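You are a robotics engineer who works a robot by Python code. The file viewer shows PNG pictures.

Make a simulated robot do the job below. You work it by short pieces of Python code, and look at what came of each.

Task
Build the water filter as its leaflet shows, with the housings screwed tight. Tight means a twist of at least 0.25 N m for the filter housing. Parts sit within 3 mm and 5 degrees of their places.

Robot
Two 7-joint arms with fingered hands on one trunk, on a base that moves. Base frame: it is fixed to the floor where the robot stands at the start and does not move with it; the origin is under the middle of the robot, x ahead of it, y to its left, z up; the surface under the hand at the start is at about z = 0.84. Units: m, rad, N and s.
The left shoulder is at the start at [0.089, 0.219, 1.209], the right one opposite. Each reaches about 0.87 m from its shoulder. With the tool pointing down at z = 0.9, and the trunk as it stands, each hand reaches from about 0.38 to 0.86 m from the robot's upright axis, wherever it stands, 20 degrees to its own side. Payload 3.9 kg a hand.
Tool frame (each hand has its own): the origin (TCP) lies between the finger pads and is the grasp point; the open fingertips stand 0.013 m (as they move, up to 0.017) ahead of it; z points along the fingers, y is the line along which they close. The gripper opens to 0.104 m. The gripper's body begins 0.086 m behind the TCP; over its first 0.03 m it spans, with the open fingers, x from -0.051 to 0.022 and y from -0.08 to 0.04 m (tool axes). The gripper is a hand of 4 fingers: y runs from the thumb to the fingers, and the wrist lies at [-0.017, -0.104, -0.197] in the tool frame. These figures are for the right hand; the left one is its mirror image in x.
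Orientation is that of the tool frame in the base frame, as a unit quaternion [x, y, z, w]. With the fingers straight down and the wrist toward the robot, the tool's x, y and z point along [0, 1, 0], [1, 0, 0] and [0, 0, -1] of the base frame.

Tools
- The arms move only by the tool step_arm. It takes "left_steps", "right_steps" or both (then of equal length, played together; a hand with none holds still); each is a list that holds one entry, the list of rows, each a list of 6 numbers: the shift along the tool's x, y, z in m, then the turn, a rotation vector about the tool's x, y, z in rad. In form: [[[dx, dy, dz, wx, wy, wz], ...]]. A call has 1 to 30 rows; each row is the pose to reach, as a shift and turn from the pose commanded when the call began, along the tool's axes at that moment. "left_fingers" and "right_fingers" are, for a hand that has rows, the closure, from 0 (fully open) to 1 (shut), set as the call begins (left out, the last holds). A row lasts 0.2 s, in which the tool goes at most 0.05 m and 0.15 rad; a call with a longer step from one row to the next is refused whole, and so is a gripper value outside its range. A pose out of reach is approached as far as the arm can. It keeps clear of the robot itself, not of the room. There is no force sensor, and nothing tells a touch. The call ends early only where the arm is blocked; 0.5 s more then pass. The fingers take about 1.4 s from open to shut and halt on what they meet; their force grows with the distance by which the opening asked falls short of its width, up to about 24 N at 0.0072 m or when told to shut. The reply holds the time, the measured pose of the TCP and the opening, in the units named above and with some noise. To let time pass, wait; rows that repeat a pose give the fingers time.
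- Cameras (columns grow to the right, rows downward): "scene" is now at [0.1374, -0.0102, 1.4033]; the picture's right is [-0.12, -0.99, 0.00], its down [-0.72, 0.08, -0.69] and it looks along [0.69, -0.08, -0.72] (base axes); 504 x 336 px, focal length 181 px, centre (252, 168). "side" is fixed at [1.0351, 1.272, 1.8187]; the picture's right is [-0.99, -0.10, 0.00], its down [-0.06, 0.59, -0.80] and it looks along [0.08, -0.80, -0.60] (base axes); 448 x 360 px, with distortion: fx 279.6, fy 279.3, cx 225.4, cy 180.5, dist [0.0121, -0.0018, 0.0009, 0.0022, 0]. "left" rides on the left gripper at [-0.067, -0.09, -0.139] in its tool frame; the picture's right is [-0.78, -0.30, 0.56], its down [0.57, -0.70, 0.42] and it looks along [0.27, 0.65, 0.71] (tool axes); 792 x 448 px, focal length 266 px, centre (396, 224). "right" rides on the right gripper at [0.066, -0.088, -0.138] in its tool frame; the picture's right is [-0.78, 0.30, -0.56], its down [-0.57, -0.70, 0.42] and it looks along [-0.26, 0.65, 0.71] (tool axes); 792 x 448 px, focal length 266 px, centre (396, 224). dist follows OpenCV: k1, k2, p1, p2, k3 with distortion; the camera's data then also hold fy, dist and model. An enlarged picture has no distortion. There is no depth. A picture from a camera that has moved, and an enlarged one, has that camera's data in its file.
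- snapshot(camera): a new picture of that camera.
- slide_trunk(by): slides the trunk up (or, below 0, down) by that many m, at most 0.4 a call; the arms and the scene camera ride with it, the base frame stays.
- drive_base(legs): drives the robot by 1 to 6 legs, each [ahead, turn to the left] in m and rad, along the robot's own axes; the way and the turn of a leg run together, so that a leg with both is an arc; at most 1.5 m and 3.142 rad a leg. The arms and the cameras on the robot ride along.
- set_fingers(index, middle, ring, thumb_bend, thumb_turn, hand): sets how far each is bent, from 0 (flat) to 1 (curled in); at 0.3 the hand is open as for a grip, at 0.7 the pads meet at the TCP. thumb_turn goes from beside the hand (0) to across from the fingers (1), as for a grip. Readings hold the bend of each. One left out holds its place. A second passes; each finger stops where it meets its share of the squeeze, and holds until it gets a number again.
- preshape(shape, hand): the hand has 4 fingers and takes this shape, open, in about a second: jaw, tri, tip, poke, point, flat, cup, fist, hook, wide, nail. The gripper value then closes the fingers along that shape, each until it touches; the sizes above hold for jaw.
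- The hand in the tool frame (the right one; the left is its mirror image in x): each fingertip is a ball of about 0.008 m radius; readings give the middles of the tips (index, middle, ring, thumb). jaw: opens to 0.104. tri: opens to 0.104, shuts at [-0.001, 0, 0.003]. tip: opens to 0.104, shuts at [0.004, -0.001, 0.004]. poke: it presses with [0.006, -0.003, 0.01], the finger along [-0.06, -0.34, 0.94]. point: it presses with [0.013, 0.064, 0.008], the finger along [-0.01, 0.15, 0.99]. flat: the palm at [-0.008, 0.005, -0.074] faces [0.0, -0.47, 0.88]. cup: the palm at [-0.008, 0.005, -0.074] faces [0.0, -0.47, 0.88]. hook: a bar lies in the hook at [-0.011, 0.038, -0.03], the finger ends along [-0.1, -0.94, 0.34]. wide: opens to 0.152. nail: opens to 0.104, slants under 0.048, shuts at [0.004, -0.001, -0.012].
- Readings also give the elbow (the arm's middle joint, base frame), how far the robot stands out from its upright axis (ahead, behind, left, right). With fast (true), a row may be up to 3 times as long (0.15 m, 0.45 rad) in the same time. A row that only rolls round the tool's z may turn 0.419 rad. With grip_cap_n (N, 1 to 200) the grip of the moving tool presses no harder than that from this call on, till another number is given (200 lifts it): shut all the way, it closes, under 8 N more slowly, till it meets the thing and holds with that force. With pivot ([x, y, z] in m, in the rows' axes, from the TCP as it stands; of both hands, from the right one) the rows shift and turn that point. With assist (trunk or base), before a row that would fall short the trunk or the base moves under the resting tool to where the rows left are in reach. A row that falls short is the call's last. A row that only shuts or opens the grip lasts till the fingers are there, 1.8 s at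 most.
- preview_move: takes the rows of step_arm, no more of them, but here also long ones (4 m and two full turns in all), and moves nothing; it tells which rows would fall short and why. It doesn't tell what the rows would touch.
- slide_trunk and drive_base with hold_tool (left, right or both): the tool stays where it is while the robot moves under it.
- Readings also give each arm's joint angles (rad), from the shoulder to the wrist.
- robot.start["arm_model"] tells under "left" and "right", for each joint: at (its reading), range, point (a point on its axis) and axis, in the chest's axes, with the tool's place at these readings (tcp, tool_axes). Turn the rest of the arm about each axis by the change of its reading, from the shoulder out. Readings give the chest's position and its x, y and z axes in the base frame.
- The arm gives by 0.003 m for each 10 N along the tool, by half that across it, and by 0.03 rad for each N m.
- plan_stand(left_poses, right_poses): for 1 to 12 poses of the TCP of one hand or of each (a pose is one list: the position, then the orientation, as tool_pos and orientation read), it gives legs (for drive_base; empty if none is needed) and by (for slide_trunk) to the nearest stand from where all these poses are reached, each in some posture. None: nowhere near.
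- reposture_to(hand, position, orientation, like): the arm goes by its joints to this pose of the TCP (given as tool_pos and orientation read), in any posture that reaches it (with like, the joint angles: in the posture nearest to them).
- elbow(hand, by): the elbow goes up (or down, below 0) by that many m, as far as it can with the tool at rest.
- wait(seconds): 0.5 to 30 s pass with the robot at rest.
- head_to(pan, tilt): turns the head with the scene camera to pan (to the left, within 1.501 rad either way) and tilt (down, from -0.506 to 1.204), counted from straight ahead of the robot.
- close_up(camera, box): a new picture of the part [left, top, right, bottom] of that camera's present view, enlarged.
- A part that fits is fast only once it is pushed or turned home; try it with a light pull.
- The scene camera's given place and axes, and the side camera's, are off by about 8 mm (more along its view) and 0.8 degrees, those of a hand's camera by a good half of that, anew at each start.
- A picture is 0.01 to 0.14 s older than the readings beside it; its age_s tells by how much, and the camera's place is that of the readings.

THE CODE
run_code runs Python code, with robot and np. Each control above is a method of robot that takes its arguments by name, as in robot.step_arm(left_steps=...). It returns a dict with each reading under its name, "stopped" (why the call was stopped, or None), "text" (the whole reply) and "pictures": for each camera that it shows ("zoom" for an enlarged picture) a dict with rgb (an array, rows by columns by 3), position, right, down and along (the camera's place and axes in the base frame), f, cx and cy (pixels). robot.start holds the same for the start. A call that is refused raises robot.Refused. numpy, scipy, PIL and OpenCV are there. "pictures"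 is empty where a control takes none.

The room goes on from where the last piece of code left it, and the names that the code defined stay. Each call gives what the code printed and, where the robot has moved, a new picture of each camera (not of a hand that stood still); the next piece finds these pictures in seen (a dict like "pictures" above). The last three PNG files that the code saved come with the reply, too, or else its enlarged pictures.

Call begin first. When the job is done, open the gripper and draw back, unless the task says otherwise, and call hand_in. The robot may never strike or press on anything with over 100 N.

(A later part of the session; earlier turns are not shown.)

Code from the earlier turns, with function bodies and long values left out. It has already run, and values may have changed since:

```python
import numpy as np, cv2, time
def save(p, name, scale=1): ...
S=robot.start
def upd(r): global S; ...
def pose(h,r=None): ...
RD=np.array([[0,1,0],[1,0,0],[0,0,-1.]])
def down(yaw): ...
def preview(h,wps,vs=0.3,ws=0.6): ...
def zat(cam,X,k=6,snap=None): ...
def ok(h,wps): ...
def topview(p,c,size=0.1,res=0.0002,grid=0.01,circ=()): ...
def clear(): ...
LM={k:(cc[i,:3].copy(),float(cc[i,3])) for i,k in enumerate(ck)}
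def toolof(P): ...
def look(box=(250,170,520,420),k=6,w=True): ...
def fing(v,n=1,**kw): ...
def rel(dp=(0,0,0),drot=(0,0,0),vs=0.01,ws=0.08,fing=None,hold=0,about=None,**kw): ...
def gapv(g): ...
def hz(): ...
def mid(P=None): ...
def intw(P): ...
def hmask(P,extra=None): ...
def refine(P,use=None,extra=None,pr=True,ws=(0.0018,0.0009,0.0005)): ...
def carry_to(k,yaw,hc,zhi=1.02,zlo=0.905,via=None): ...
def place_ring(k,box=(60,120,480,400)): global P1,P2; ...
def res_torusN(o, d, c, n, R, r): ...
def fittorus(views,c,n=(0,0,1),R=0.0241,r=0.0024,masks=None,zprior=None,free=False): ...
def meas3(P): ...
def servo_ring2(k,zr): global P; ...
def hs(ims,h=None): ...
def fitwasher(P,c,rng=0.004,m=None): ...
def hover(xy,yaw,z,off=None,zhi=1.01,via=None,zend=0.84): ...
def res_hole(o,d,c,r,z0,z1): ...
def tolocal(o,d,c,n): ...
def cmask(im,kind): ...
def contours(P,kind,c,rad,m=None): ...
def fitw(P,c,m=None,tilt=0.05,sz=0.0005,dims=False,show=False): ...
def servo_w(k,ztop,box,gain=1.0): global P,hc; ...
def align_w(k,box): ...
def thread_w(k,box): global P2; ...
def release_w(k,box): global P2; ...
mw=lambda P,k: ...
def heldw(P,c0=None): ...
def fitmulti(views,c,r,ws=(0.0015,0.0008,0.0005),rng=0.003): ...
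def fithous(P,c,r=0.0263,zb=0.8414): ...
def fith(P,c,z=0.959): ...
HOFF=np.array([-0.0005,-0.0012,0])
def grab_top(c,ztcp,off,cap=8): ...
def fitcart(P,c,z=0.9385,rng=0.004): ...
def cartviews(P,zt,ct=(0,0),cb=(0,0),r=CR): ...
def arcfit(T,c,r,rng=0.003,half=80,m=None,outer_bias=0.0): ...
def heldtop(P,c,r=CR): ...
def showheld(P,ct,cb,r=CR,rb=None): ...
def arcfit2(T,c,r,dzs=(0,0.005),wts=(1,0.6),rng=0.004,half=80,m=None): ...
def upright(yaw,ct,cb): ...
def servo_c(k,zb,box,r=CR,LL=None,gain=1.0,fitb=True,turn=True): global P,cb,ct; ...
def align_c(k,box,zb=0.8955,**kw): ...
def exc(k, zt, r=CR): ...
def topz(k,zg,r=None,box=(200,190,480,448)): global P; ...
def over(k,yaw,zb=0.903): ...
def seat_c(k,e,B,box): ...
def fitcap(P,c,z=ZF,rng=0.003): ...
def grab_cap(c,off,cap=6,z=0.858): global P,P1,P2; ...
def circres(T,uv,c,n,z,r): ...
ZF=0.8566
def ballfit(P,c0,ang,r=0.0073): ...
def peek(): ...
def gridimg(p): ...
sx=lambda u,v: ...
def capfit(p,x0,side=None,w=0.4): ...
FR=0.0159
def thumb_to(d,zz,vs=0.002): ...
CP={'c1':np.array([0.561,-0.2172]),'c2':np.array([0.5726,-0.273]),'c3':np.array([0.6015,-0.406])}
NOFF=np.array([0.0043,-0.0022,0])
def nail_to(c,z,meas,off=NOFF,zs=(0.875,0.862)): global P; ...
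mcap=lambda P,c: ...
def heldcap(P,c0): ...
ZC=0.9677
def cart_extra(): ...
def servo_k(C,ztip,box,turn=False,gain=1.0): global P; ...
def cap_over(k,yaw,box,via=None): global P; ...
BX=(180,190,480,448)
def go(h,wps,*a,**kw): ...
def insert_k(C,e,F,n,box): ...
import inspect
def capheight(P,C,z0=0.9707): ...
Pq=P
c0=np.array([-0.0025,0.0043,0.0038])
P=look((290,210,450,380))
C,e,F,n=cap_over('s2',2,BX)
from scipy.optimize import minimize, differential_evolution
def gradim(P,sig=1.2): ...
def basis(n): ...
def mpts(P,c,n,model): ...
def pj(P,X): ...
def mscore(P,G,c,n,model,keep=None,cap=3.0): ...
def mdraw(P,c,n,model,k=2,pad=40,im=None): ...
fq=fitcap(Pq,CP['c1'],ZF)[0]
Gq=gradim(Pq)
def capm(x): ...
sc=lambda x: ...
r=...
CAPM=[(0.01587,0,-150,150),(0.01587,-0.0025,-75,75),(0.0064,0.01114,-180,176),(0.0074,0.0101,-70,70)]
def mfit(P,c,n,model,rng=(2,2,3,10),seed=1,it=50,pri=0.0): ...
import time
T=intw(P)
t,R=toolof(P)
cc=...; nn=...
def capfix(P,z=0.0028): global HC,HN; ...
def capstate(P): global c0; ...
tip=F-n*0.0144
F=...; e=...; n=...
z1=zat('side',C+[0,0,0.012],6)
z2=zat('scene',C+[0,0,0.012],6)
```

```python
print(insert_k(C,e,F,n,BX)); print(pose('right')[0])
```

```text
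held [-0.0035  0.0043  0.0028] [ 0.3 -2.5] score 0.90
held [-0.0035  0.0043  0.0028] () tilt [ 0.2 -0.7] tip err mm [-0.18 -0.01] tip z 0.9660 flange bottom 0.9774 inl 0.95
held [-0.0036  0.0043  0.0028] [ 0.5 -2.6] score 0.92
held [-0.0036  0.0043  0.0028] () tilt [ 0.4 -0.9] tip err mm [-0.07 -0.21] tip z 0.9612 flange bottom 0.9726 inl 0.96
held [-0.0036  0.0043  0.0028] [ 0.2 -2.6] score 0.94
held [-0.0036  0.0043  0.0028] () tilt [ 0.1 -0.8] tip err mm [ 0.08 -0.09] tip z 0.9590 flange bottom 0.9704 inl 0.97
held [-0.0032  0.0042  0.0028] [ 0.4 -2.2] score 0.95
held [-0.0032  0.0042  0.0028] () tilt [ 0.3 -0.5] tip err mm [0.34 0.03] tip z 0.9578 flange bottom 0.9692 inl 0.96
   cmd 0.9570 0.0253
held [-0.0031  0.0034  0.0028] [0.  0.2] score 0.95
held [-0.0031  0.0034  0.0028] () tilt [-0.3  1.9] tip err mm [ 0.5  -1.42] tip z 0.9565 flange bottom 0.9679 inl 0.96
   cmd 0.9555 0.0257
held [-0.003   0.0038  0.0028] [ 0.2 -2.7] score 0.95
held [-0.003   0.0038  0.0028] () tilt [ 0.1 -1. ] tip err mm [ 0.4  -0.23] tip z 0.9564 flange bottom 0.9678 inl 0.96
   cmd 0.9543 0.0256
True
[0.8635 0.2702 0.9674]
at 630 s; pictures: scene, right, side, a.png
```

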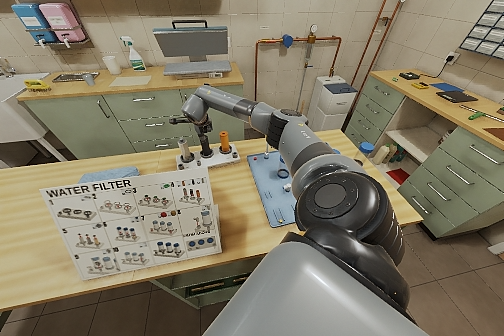

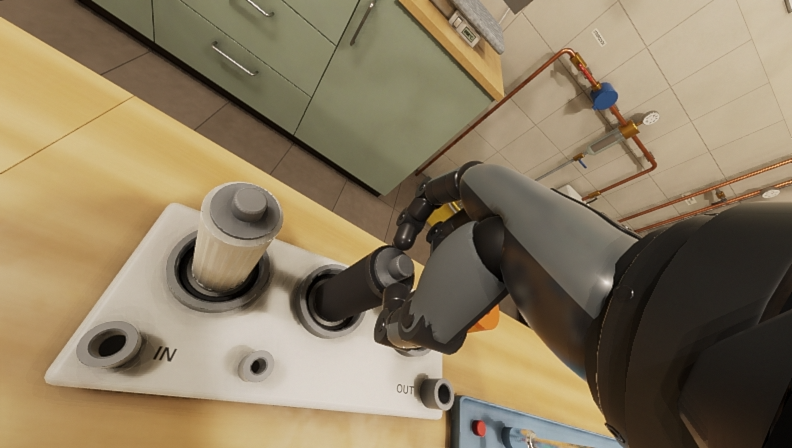

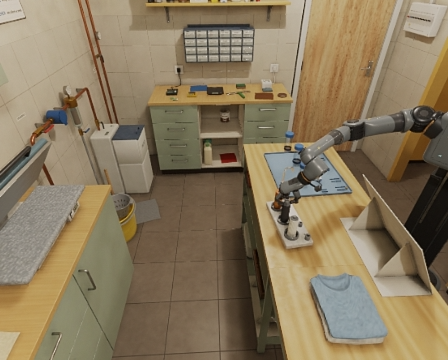

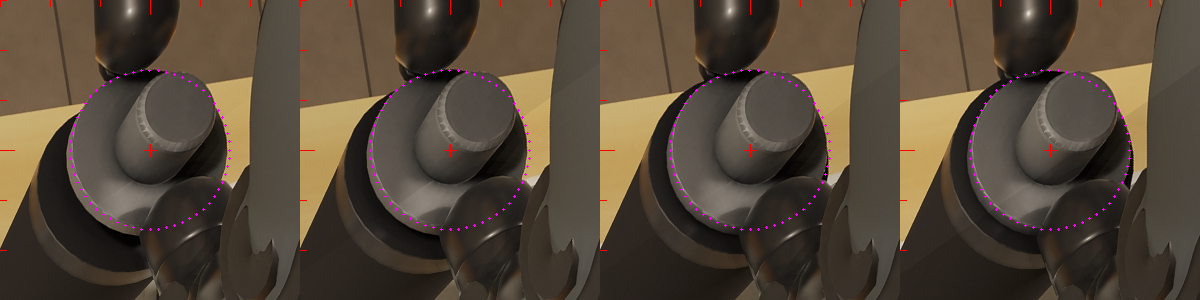

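```python
rel([0,0,0.0018]); fing(gapv(0.040),3); print(S['right_finger_gap'])
rel([0,0,0.02],vs=0.005)
P=refine(look(BX,5),extra=cart_extra())
ims=[]
for k in ('s1','s2'):
    C=fitcart(P,LM[k][0],z=ZC,rng=0.002)[0]; cc,nn,s=mfit(P,np.array([*C[:2],0.9707]),np.array([0,0,1.]),CAPM,rng=(0.3,0.3,3,5),it=30); print(k,C,cc,np.degrees(nn[:2]),s); ims.append(mdraw(P,cc,nn,CAPM,2))
rel([0,0,1.035-pose('right')[0][2]],vs=0.02)
fing(gapv(0.035),1)
via=[((0.78,0.10,1.035),down(-15)),((0.66,-0.12,1.02),down(-40)),((0.62,-0.28,0.97),down(-55))]
hover(CP['c3'],-58,0.885,off=NOFF,zhi=0.95,via=via,zend=0.852)
P=look((290,210,450,380)); f=fitcap(P,CP['c3'],ZF); print(f)
save(hs(ims+[topview(P,f[0],0.08,0.00016,circ=(FR,))]),'a.png')
```

```text
0.0402
refine [-1.   0.5 -0.4] [ 0.02  0.04 -0.02] [('s1', 44), ('s2', 65), ('gp', 48), ('out', 48)] inl 0.98
s1 [0.8327 0.3663 0.9677] [0.8329 0.3661 0.9713] [-0.3908  0.0263] 0.8834123236309206
s2 [0.8592 0.275  0.9677] [0.8594 0.2748 0.9708] [ 0.2726 -2.1363] 0.9144392665071734
right at [ 0.5994 -0.4113  0.9456] err mm [ 0.4 -1.2 -4.4] deg [0.44 0.13 0.05] gap 0.0354 t 640.7
right at [ 0.597  -0.4106  0.8879] err mm [-2.  -0.5  2.9] deg [-0.33 -0.09 -0.06] gap 0.0354 t 641.9
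elbow [ 0.437 -0.24   1.402] leaf 0.397 q [0.286, 2.164, -1.745, 1.726, -2.302, 0.326, -0.71]
(array([ 0.6007, -0.4057,  0.8566]), 90)
at 642 s; pictures: scene, right, side
```

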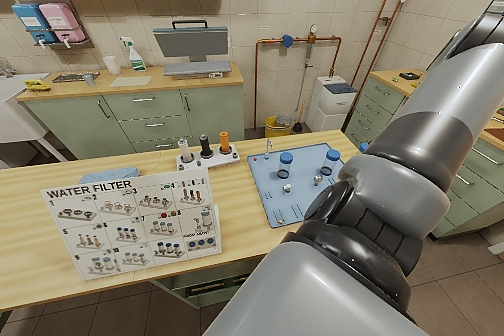

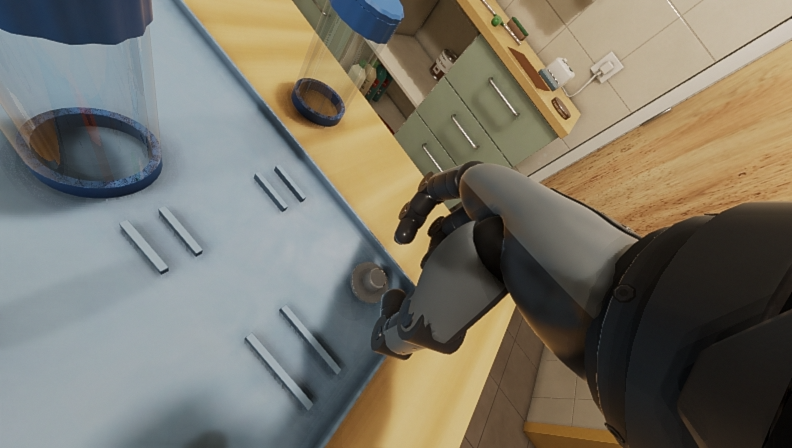

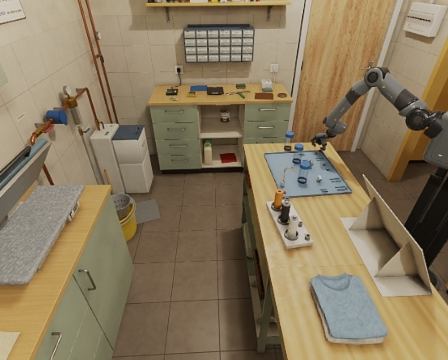

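```python
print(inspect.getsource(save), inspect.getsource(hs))
save(topview(P,[*f[0][:2],0.852],0.12,0.00016,circ=(FR,0.028)),'a.png')
```

```text
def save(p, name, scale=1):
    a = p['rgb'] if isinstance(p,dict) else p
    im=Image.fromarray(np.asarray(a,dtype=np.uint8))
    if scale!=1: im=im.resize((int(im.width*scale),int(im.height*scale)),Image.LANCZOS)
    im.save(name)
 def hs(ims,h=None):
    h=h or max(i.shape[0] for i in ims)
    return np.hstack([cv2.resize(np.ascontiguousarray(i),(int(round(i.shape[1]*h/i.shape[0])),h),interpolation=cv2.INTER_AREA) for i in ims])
at 642 s; pictures: a.png
```

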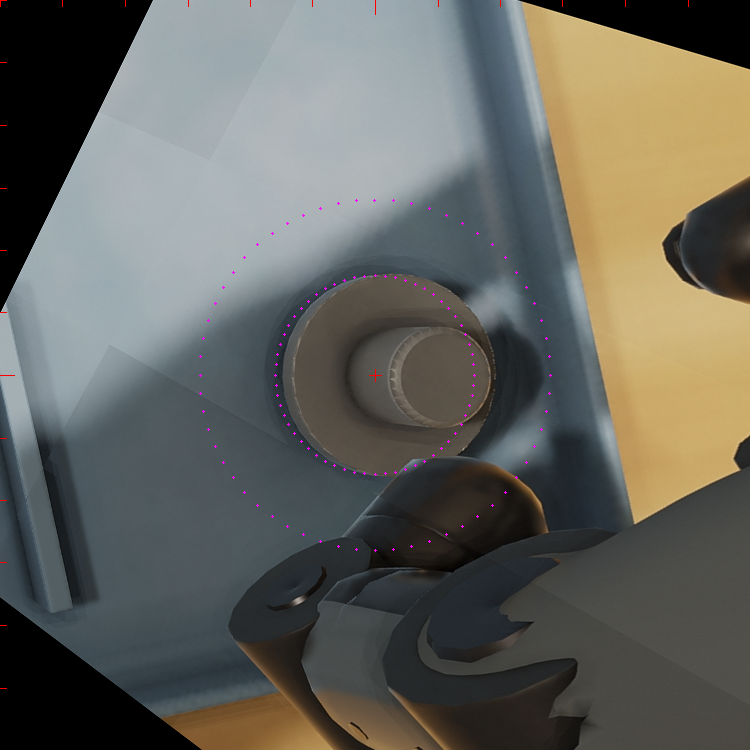

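```python
c=nail_to(f[0],0.8523,mcap); Pq3=P
r=fing(1.0,3,grip_cap_n=4); print(S['right_finger_gap'])
P=look((290,210,450,380)); im1=P['rgb']; zq=ZF-toolof(P)[0][2]; print('z in tool',zq)
rel([0,0,0.006],vs=0.002); rel([0,0,0.012],vs=0.003)
P=look((290,210,450,380)); print(capstate(P),c0,S['right_finger_gap'])
save(hs([im1,P['rgb']],600),'b.png')
```

```text
d [  0.2077  -0.7762 -10.1472]
d [-1.3369 -0.2771 -0.4564]
d [-0.5155  0.2133  0.4057]
0.0256
z in tool 0.0038525245552725185
held [-0.003   0.0041  0.0028] [1.8 0.1] score 0.90
(array([ 0.6007, -0.4061,  0.8727]), array([ 0.0173, -0.0188,  0.9997]), ()) [-0.003   0.0041  0.0028] 0.0249
at 652 s; pictures: scene, right, side, b.png
```

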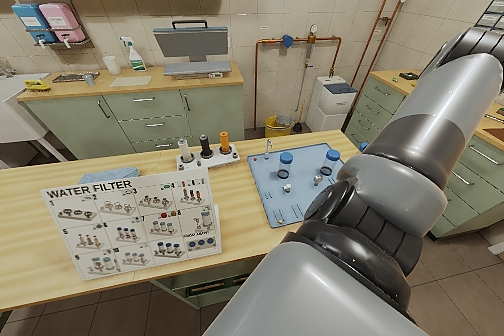

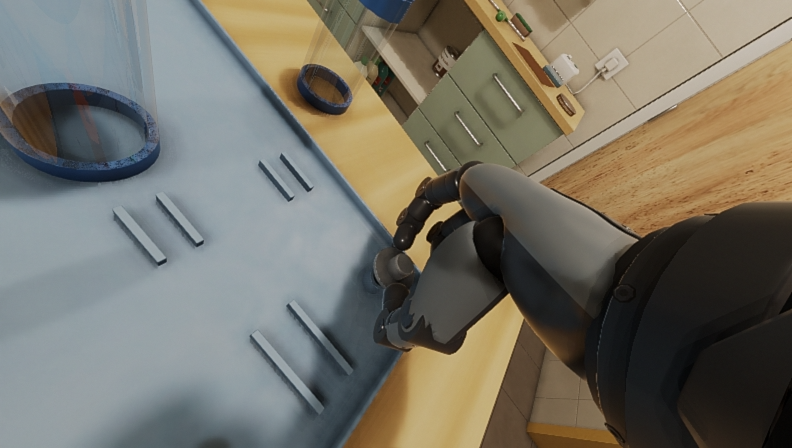

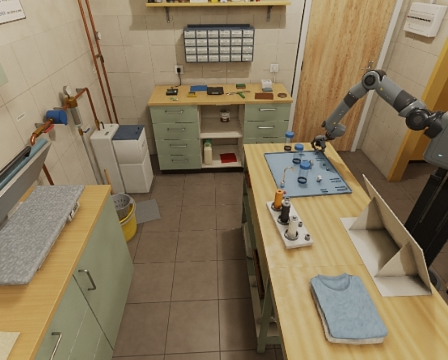

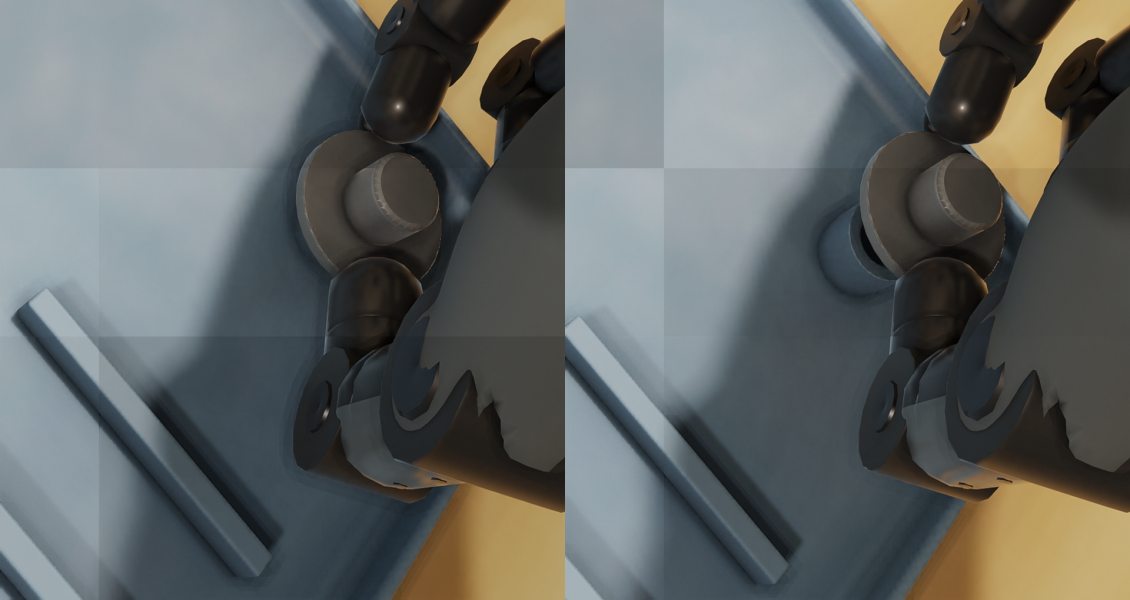

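```python
capfix.__defaults__=(0.0033,)
rel([0,0,0.945-pose('right')[0][2]],vs=0.015)
w=[((0.62,-0.28,0.98),down(-52)),((0.67,-0.11,1.03),down(-40))]
assert ok('right',w); go('right',w,vs=0.025,quiet=True)
P=look((290,210,450,380)); print(capstate(P),c0,S['right_finger_gap'])
C,e,F,n=cap_over('s3',-15,BX)
```

```text
held [-0.0033  0.0041  0.0033] [1.6 2.4] score 0.89
(array([ 0.6708, -0.1058,  1.0352]), array([0.0475, 0.0134, 0.9988]), ()) [-0.0033  0.0041  0.0033] 0.0249
elbow [ 0.56  -0.068  1.231] leaf 0.225 q [0.899, 1.14, -0.684, 1.023, -2.389, 1.318, -2.03]
elbow [ 0.559 -0.072  1.231] leaf 0.225 q [0.888, 1.15, -0.682, 1.044, -2.382, 1.314, -2.028]
refine [ 0.1  0.7 -0.5] [-0.01  0.03 -0.07] [('s2', 35), ('s3', 65), ('out', 48)] inl 0.97
cartridge top (array([0.887 , 0.1841, 0.9677]), np.float64(18.82), 63) [ 0.0006 -0.0004  0.0896]
held [-0.0034  0.0046  0.0033] [2.  1.7] score 0.89
held [-0.0029  0.0042  0.0033] [0.9 2.5] score 0.90
held [-0.0029  0.0042  0.0033] () tilt [0.3 1.4] tip err mm [-0.58 -0.79] tip z 0.9767 flange bottom 0.9881 inl 0.96
held [-0.0029  0.0043  0.0033] [0.8 2.3] score 0.90
held [-0.0029  0.0043  0.0033] () tilt [0.3 1.2] tip err mm [-0.05  0.7 ] tip z 0.9711 flange bottom 0.9825 inl 0.97
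held [-0.0034  0.0047  0.0033] [2.1 1.4] score 0.89
held [-0.0034  0.0047  0.0033] () tilt [1.3 0. ] tip err mm [-0.49  0.69] tip z 0.9709 flange bottom 0.9823 inl 0.96
held [-0.0032  0.0042  0.0033] [2.  2.7] score 0.90
held [-0.0032  0.0042  0.0033] () tilt [1.6 1.3] tip err mm [-0.5  -0.14] tip z 0.9709 flange bottom 0.9823 inl 0.96
at 667 s; pictures: scene, right, side, a.png
```

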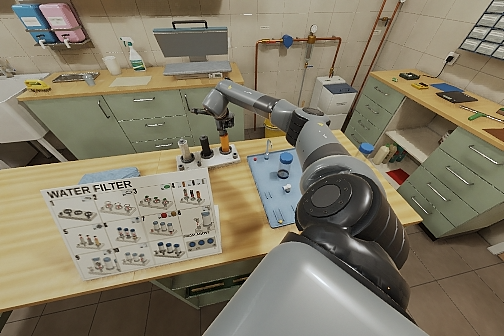

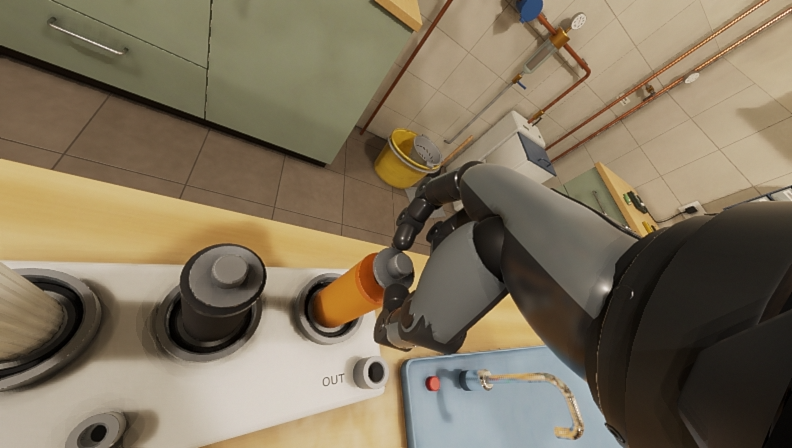

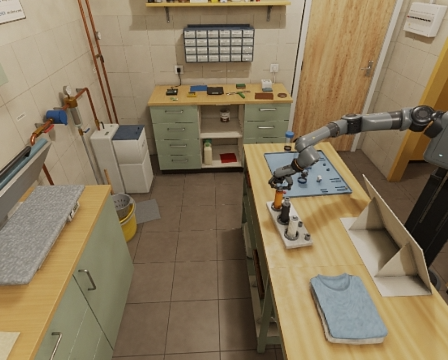

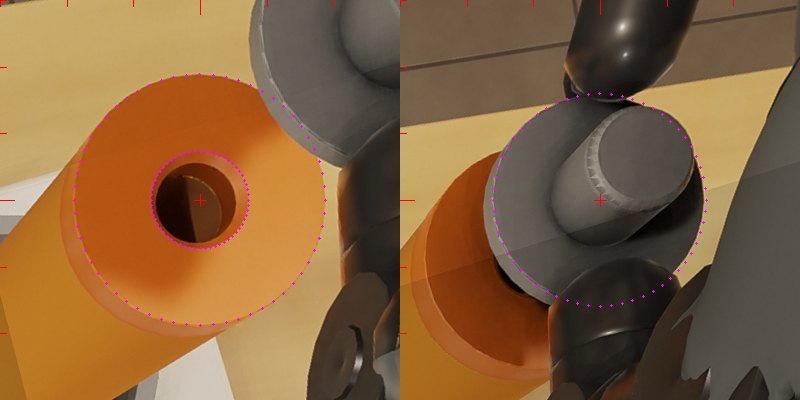

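```python
print(insert_k(C,e,F,n,BX)); print(pose('right')[0])
```

```text
held [-0.0034  0.0047  0.0033] [2.1 1.3] score 0.90
held [-0.0034  0.0047  0.0033] () tilt [ 1.3 -0.1] tip err mm [0.52 1.01] tip z 0.9666 flange bottom 0.9780 inl 0.97
held [-0.0029  0.0042  0.0033] [0.9 1.8] score 0.91
held [-0.0029  0.0042  0.0033] () tilt [0.2 0.7] tip err mm [ 1.08 -0.38] tip z 0.9617 flange bottom 0.9731 inl 0.97
held [-0.0034  0.0048  0.0033] [2.4 0.7] score 0.92
held [-0.0034  0.0048  0.0033] () tilt [ 1.4 -0.8] tip err mm [-0.11  0.28] tip z 0.9583 flange bottom 0.9697 inl 0.99
held [-0.0034  0.0045  0.0033] [1.4 2.1] score 0.93
held [-0.0034  0.0045  0.0033] () tilt [0.8 0.9] tip err mm [-0.16  0.25] tip z 0.9575 flange bottom 0.9689 inl 0.99
   cmd 0.9563 0.0248
held [-0.003   0.0045  0.0033] [-0.   2.2] score 0.92
held [-0.003   0.0045  0.0033] () tilt [-0.7  1.3] tip err mm [ 0.28 -0.02] tip z 0.9574 flange bottom 0.9688 inl 0.98
   cmd 0.9548 0.0249
True
[0.8888 0.1787 0.9678]
at 673 s; pictures: scene, right, side, a.png
```

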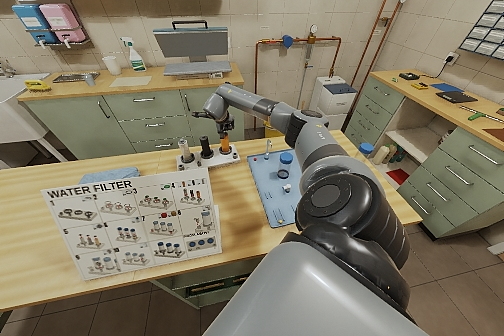

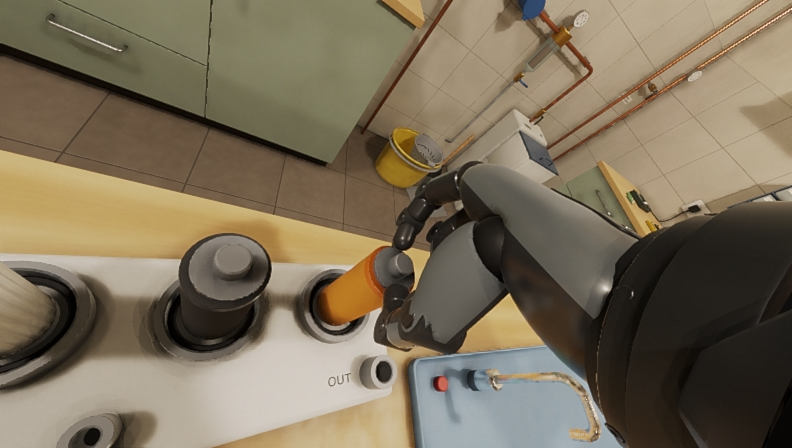

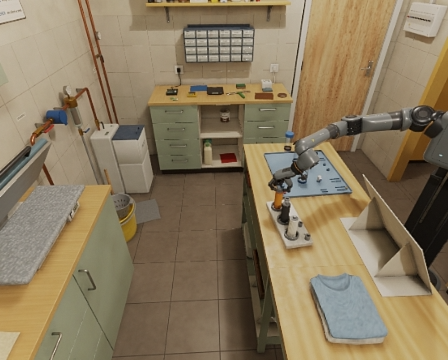

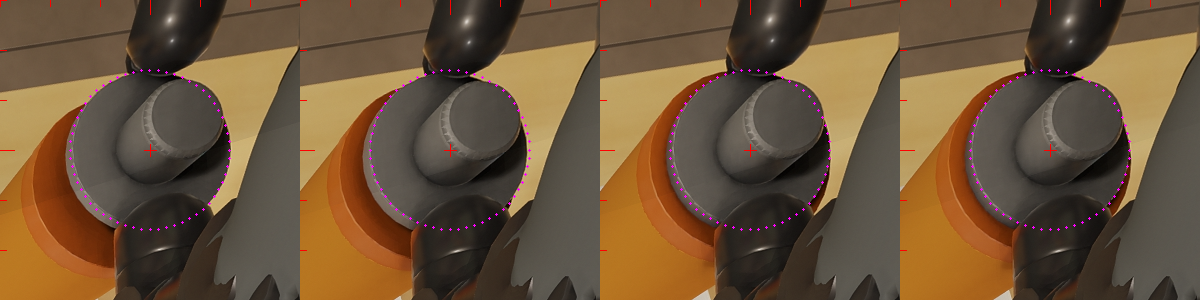

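```python
rel([0,0,0.002]); fing(gapv(0.040),3); print(S['right_finger_gap'])
rel([0,0,0.024],vs=0.005)
def capchk(k):
    C=fitcart(P,LM[k][0],z=ZC,rng=0.002)[0]; cc,nn,s=mfit(P,np.array([*C[:2],0.9707]),np.array([0,0,1.]),CAPM,rng=(0.2,0.2,3,3),it=30); print(k,C,cc,np.degrees(nn[:2]),s); return cc,nn
P=refine(look(BX,5),extra=cart_extra()); cc,nn=capchk('s3'); ims=[mdraw(P,cc,nn,CAPM,2)]; Pb=P
fing(1.0,4,grip_cap_n=10); print(S['right_finger_gap'],S['right_fingertips'])
def press_knob(cc,ov=0.004):
    t,R=hz(); d=np.array([cc[0],cc[1],0.9818+0.002])-R@NOFF-t; d[2]=0.9818+0.002-t[2]; rel(d,vs=0.005); t,R=hz(); z=t[2]; print('start',t+R@NOFF,z)
    for i in range(5):
        rel([0,0,-0.0015]); z-=0.0015; t,R=hz(); print('cmd %.4f is %.4f'%(z,t[2]))
        if t[2]-z>ov-0.0007: break
    Pp=look((330,210,450,340)); rel([0,0,0.014],vs=0.004); return Pp
Pp=press_knob(cc); fing(gapv(0.040),3)
P=refine(look(BX,5),extra=cart_extra()); cc,nn=capchk('s3'); ims+=[Pp['rgb'],mdraw(P,cc,nn,CAPM,2)]
save(hs(ims,600),'a.png')
```

```text
0.04
refine [ 0.  -0.2  0. ] [-0.04  0.02 -0.07] [('s2', 34), ('s3', 66), ('out', 48)] inl 0.98
s3 [0.887  0.1842 0.9677] [0.8869 0.1843 0.9722] [-1.0657  1.0259] 0.8810943374460894
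0.0 [[0.0074, 0.0021, -0.0122], [-0.011, -0.0035, -0.0505], [-0.0296, -0.0068, -0.0579], [0.0002, -0.0068, -0.0145]]
start [0.8866 0.1841 0.9842] 0.9841872418808085
cmd 0.9827 is 0.9822
cmd 0.9812 is 0.9810
cmd 0.9797 is 0.9807
cmd 0.9782 is 0.9805
cmd 0.9767 is 0.9803
refine [-0.6 -0.  -0.6] [-0.05  0.07 -0.01] [('s2', 35), ('s3', 65), ('out', 48)] inl 0.95
s3 [0.8869 0.184  0.9677] [0.8869 0.1842 0.9715] [-0.7075 -0.5026] 0.904829222942586
at 690 s; pictures: scene, right, side, a.png
```

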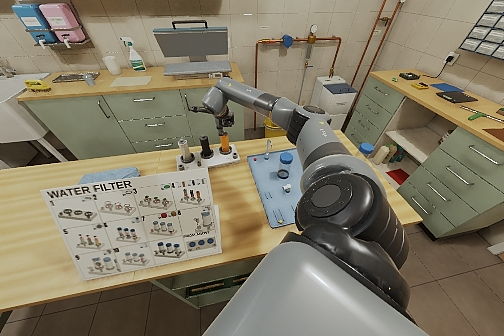

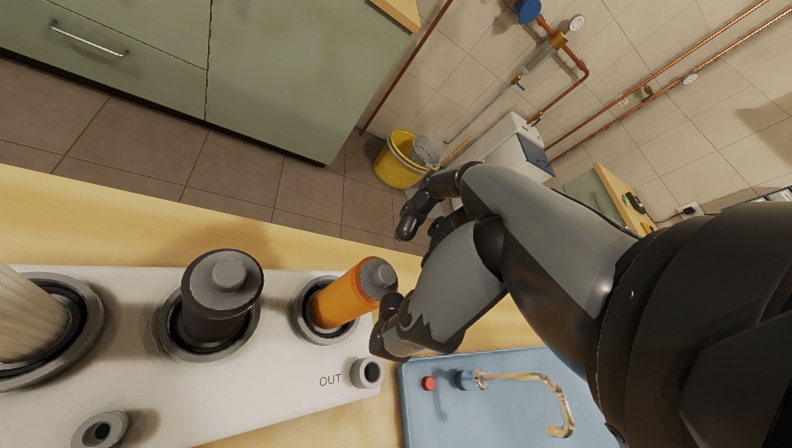

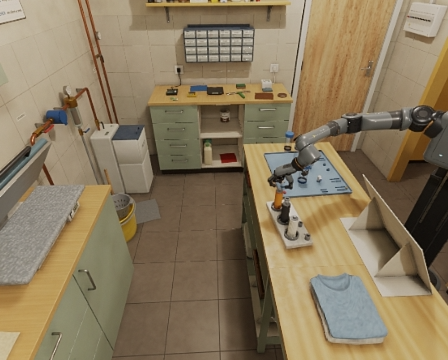

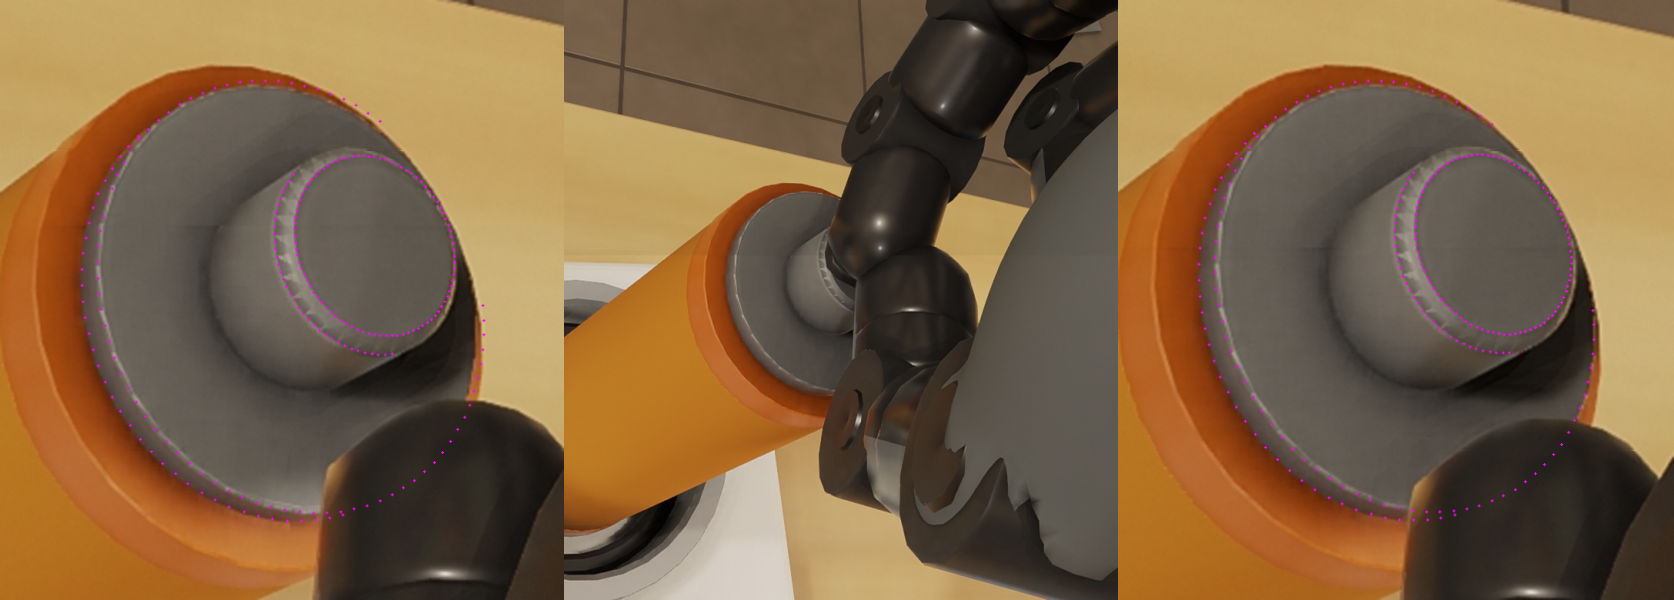

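```python
ims=[]
for k,yaw in (('s2',2),('s1',14)):
    rel([0,0,1.015-pose('right')[0][2]],vs=0.01)
    R=down(yaw); p=LM[k][0]-R@NOFF
    go('right',[((p[0],p[1],1.015),R),((p[0],p[1],0.997),R)],vs=0.02,quiet=True)
    P=refine(look(BX,5),extra=cart_extra()); cc,nn=capchk(k)
    fing(1.0,4,grip_cap_n=10); Pp=press_knob(cc,0.0045); print(clear()); fing(gapv(0.040),3)
    P=refine(look(BX,5),extra=cart_extra()); cc,nn=capchk(k); ims+=[mdraw(P,cc,nn,CAPM,2)]
rel([0,0,1.04-pose('right')[0][2]],vs=0.015)
save(hs(ims,600),'a.png')
print(HOFF)
```

```text
refine [ 0.1  0.2 -0.4] [-0.01  0.01 -0.03] [('s1', 50), ('s2', 66), ('gp', 48), ('out', 48)] inl 0.97
s2 [0.8591 0.275  0.9677] [0.8589 0.2751 0.9724] [0.3261 1.2422] 0.8907358911066376
start [0.861  0.2738 0.9835] 0.9835154470297742
cmd 0.9820 is 0.9817
cmd 0.9805 is 0.9808
cmd 0.9790 is 0.9805
cmd 0.9775 is 0.9805
cmd 0.9760 is 0.9804
elbow [ 0.559 -0.03   1.213] leaf 0.177 q [0.948, 1.007, -0.735, 0.995, -2.382, 1.183, -2.199]
refine [-0.2 -0.2  0. ] [-0.04  0.    0.02] [('s1', 48), ('s2', 66), ('gp', 48), ('out', 48)] inl 0.96
s2 [0.8592 0.275  0.9677] [0.8593 0.2748 0.971 ] [ 0.8414 -1.9841] 0.9057659898042121
refine [-1.1 -0.3  0. ] [-0.05  0.04  0.04] [('s1', 65), ('s2', 27), ('s3', 30), ('in', 48), ('gp', 48)] inl 0.97
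s1 [0.8324 0.3663 0.9677] [0.8323 0.3665 0.9725] [0.5639 2.7003] 0.8630779082037793
start [0.8305 0.3669 0.9834] 0.9833860884286276
cmd 0.9819 is 0.9832
cmd 0.9804 is 0.9814
cmd 0.9789 is 0.9812
cmd 0.9774 is 0.9799
cmd 0.9759 is 0.9798
elbow [0.552 0.034 1.213] leaf 0.143 q [1.075, 0.815, -0.754, 0.82, -2.384, 1.11, -2.382]
refine [-0.5  0.   1. ] [-0.03  0.01 -0.06] [('s1', 65), ('s2', 24), ('s3', 22), ('in', 48), ('gp', 48)] inl 0.97
s1 [0.8326 0.3663 0.9677] [0.8326 0.3665 0.9719] [0.7358 2.9948] 0.8946383100745458
[-0.0005 -0.0012  0.    ]
at 724 s; pictures: scene, right, side, a.png
```

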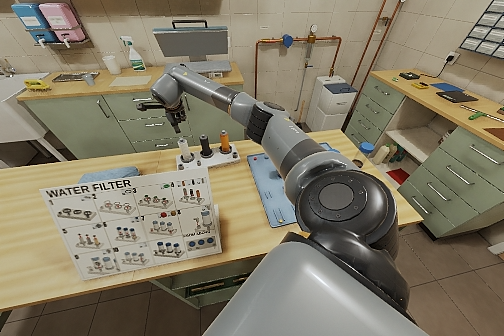

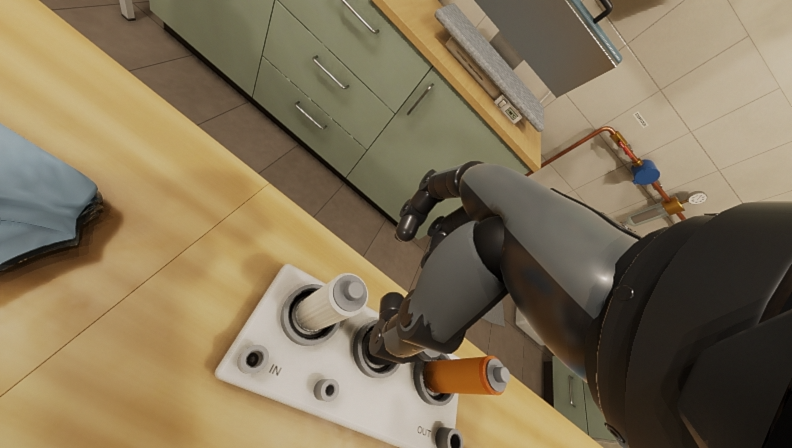

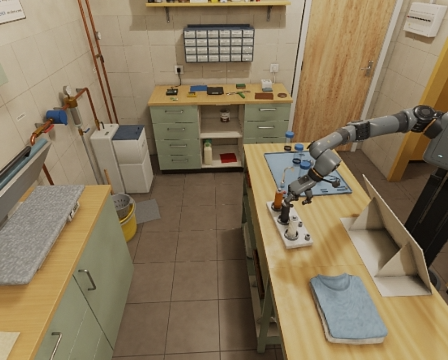

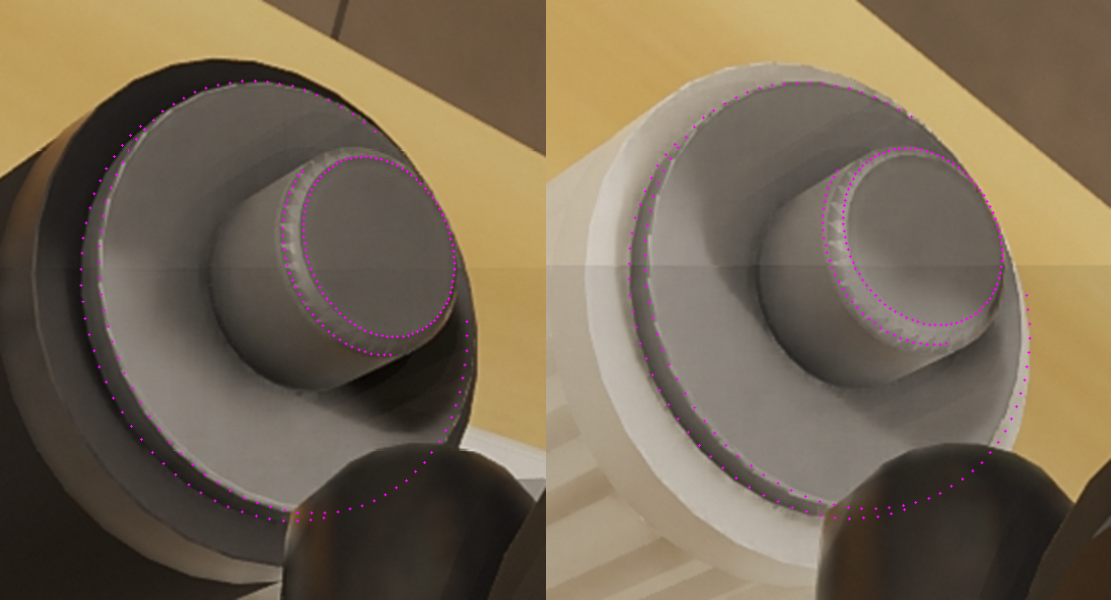

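```python
R=down(-20); go('right',[((0.79,0.10,1.05),R)],vs=0.03,quiet=True)
upd(robot.preshape(shape='tri',hand='right')); fing(gapv(0.076),2)
H3=np.array([0.731,-0.0886])
hover(H3,-40,0.995,off=np.zeros(3),zhi=1.04,zend=0.95)
P=look((270,200,480,420)); c=fith(P,H3); print(c)
save(P['rgb'],'a.png')
for k in ('s1','s2','s3'):
    for z in (1.11,0.98):
        print(k,z,[ (y,preview('right',[((0.76,0.0,1.10),down(-30)),((*LM[k][0][:2],z),down(0)),((*LM[k][0][:2],z),down(y))],0.1,0.3)['text'].startswith('every row')) for y in (-70,-55,-40,-25,0,20,35,50,65)])
```

```text
right at [ 0.7325 -0.0857  1.0386] err mm [ 1.5  2.9 -1.4] deg [ 0.35 -0.21  0.31] gap 0.0786 t 730.7
right at [ 0.7291 -0.0914  0.996 ] err mm [-1.9 -2.8  1. ] deg [-0.16 -0.2  -0.35] gap 0.0786 t 731.6
elbow [ 0.451 -0.218  1.413] leaf 0.269 q [0.269, 2.161, -0.84, 1.892, -1.868, 1.005, -1.278]
[ 0.7316 -0.0904  0.959 ]
s1 1.11 [(-70, False), (-55, False), (-40, False), (-25, True), (0, True), (20, True), (35, True), (50, False), (65, False)]
s1 0.98 [(-70, False), (-55, False), (-40, False), (-25, True), (0, True), (20, True), (35, True), (50, False), (65, False)]
s2 1.11 [(-70, False), (-55, False), (-40, True), (-25, True), (0, True), (20, True), (35, True), (50, False), (65, False)]
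s2 0.98 [(-70, False), (-55, False), (-40, True), (-25, True), (0, True), (20, True), (35, True), (50, False), (65, False)]
s3 1.11 [(-70, False), (-55, True), (-40, True), (-25, True), (0, True), (20, True), (35, False), (50, False), (65, False)]
s3 0.98 [(-70, False), (-55, True), (-40, True), (-25, True), (0, True), (20, True), (35, False), (50, False), (65, False)]
at 732 s; pictures: scene, right, side, a.png
```

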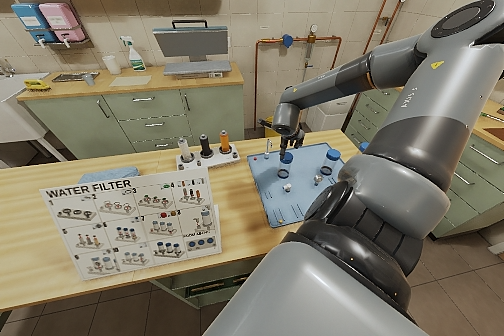

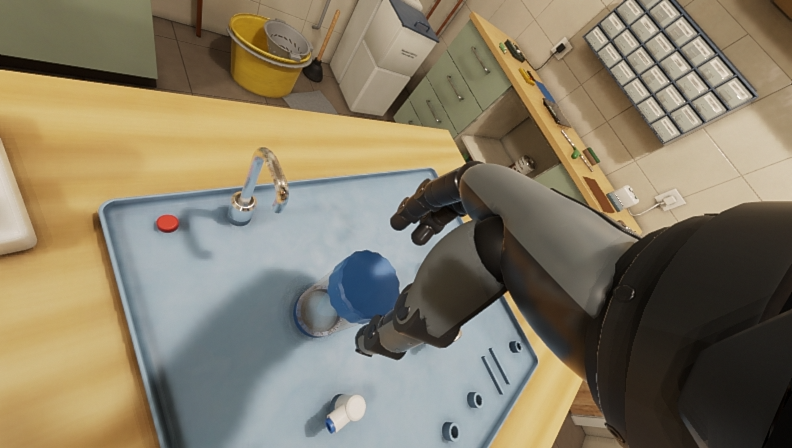

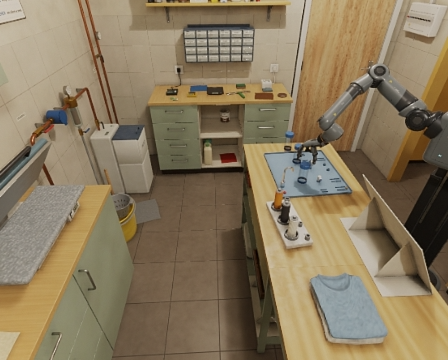

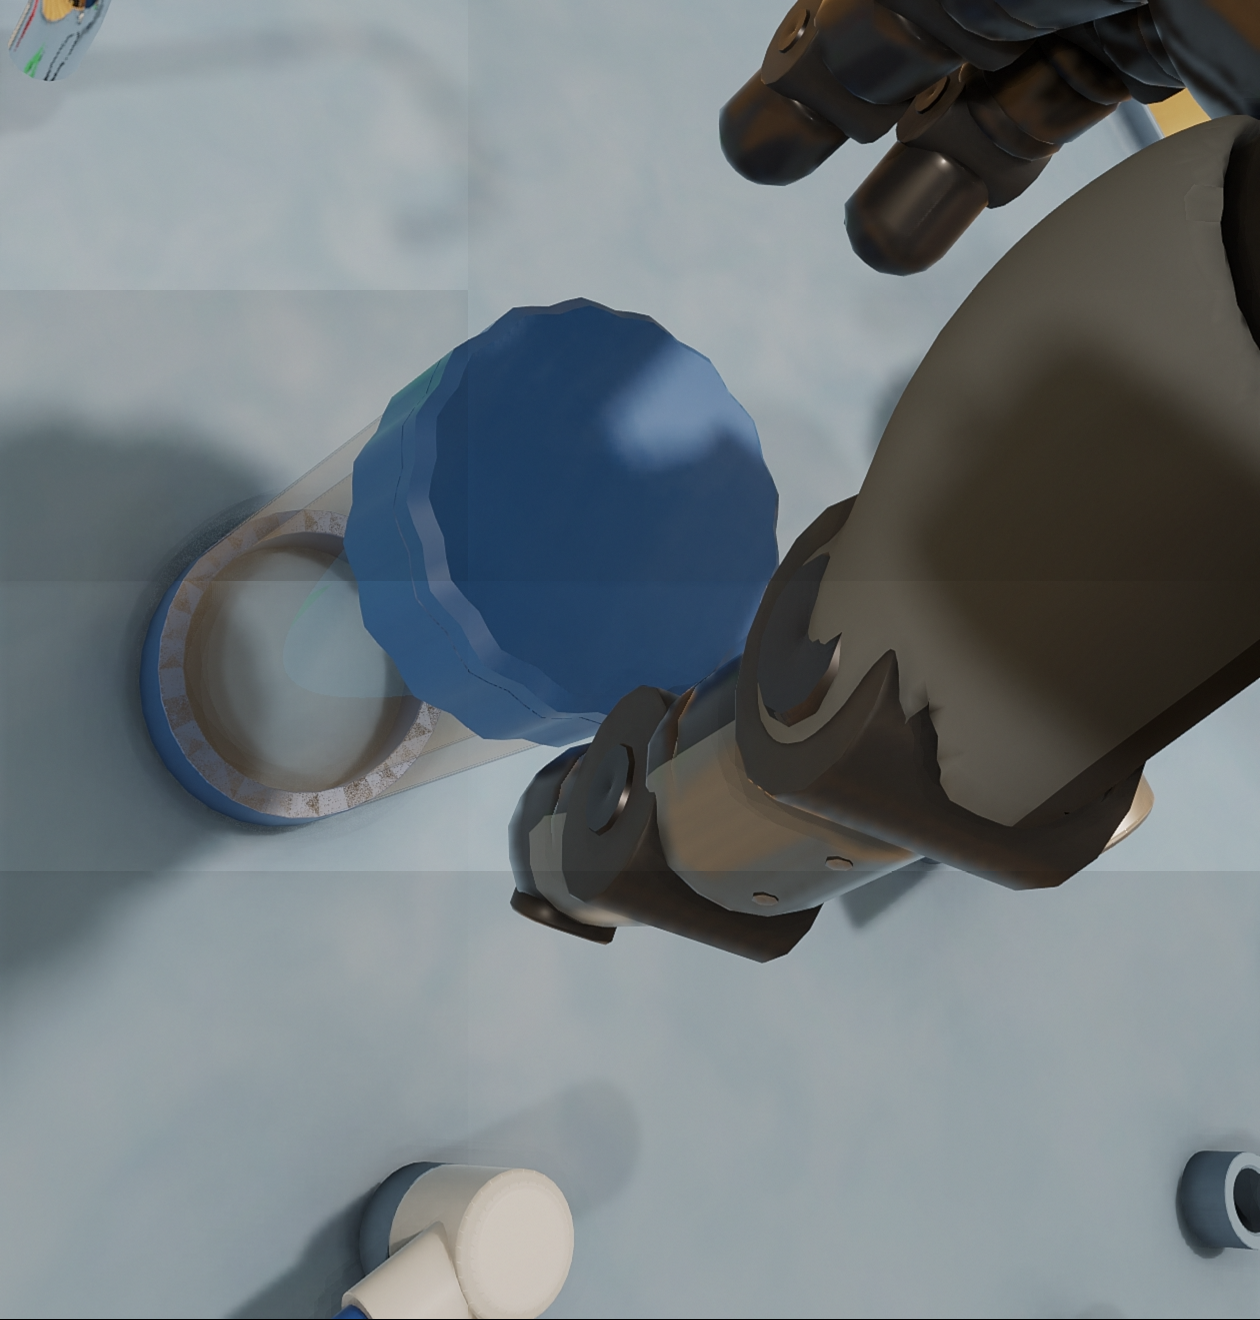

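```python
Ph=P; G=gradim(P); UP=np.array([0,0,1.])
def housm(x):
    R,h,ri=x
    return [(R,0,-70,70),(R,h,-125,125),(ri,h,-125,125)]
sc=lambda x: -mscore(P,G,np.array([c[0]+x[0]/1000,c[1]+x[1]/1000,0.8414]),UP,housm(x[2:]/1000))
r=differential_evolution(sc,[(-2.5,2.5),(-2.5,2.5),(25,27.5),(4,12),(20,24)],seed=1,maxiter=50,popsize=12,tol=1e-4); print(r.x,r.fun)
cbw=np.array([c[0]+r.x[0]/1000,c[1]+r.x[1]/1000,0.8414]); HM=housm(r.x[2:]/1000)
save(hs([mdraw(P,cbw,UP,HM,2),topview(P,c,0.07,0.0001,circ=(0.0257,))]),'a.png')
```

```text
[-0.5276  1.5415 26.4338 11.6106 22.3382] -0.946177846472562
at 732 s; pictures: a.png
```

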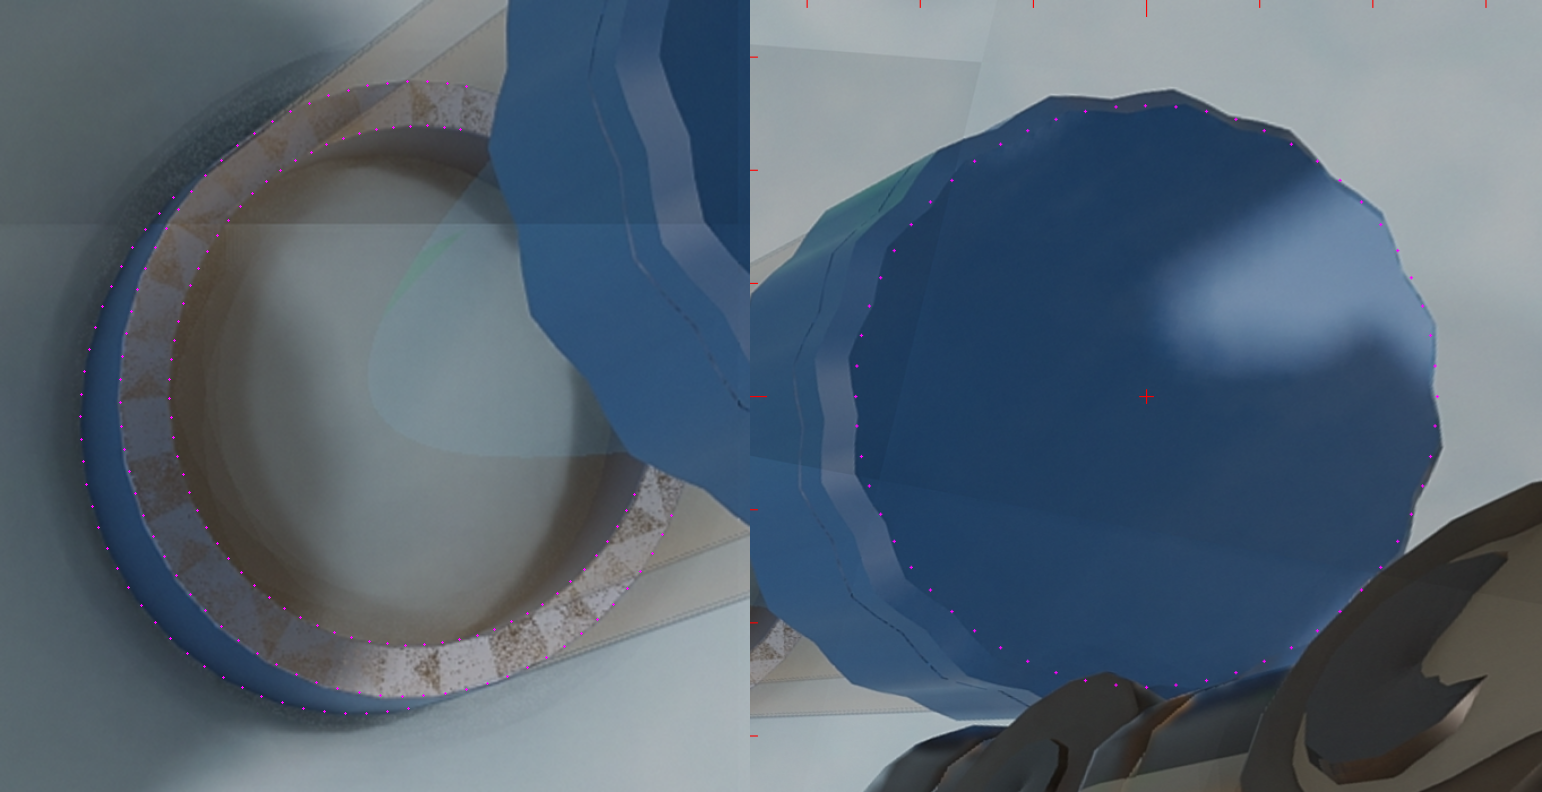

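```python
t,R=toolof(P); d=np.array([cbw[0],cbw[1],0.952])-R@HOFF-t
rel([d[0],d[1],d[2]*0.5],vs=0.01)
P=look((270,200,480,420))
def ringfit(P,c,n=UP,rng=(2.5,2.5,0.01,0.01),it=25): return mfit(P,np.array(c,float),n,HM,rng=rng,it=it)
cb_,_,s=ringfit(P,cbw); print(cb_,s)
for z in (0.957,0.959,0.961,0.963): print(z,fith(Ph,c,z),fith(P,c,z))
grab_top(cb_,0.9515,HOFF,cap=10)
P=look((270,200,480,420)); t,R=toolof(P); cb2,_,s=ringfit(P,cb_); print(cb2,s,t); Pg=P
save(P['rgb'],'a.png')
```

```text
[ 0.7316 -0.0884  0.8414] 0.9511380641267762
0.957 [ 0.7319 -0.0916  0.957 ] [ 0.733  -0.0914  0.957 ]
0.959 [ 0.7315 -0.0904  0.959 ] [ 0.7323 -0.09    0.959 ]
0.961 [ 0.7311 -0.0891  0.961 ] [ 0.7315 -0.0887  0.961 ]
0.963 [ 0.7306 -0.0878  0.963 ] [ 0.7309 -0.0874  0.963 ]
at [ 0.7325 -0.0875  0.9519] off [-0.7663  1.1456  0.4371]
0.0484 [[0.0098, 0.0312, 0.0037], [-0.0116, 0.0319, 0.0052], [-0.0299, -0.0072, -0.0589], [0.0, -0.0339, 0.0034]]
[ 0.7308 -0.0878  0.8414] 0.9489444167181501 [ 0.7325 -0.0875  0.9521]
at 739 s; pictures: scene, right, side, a.png
```

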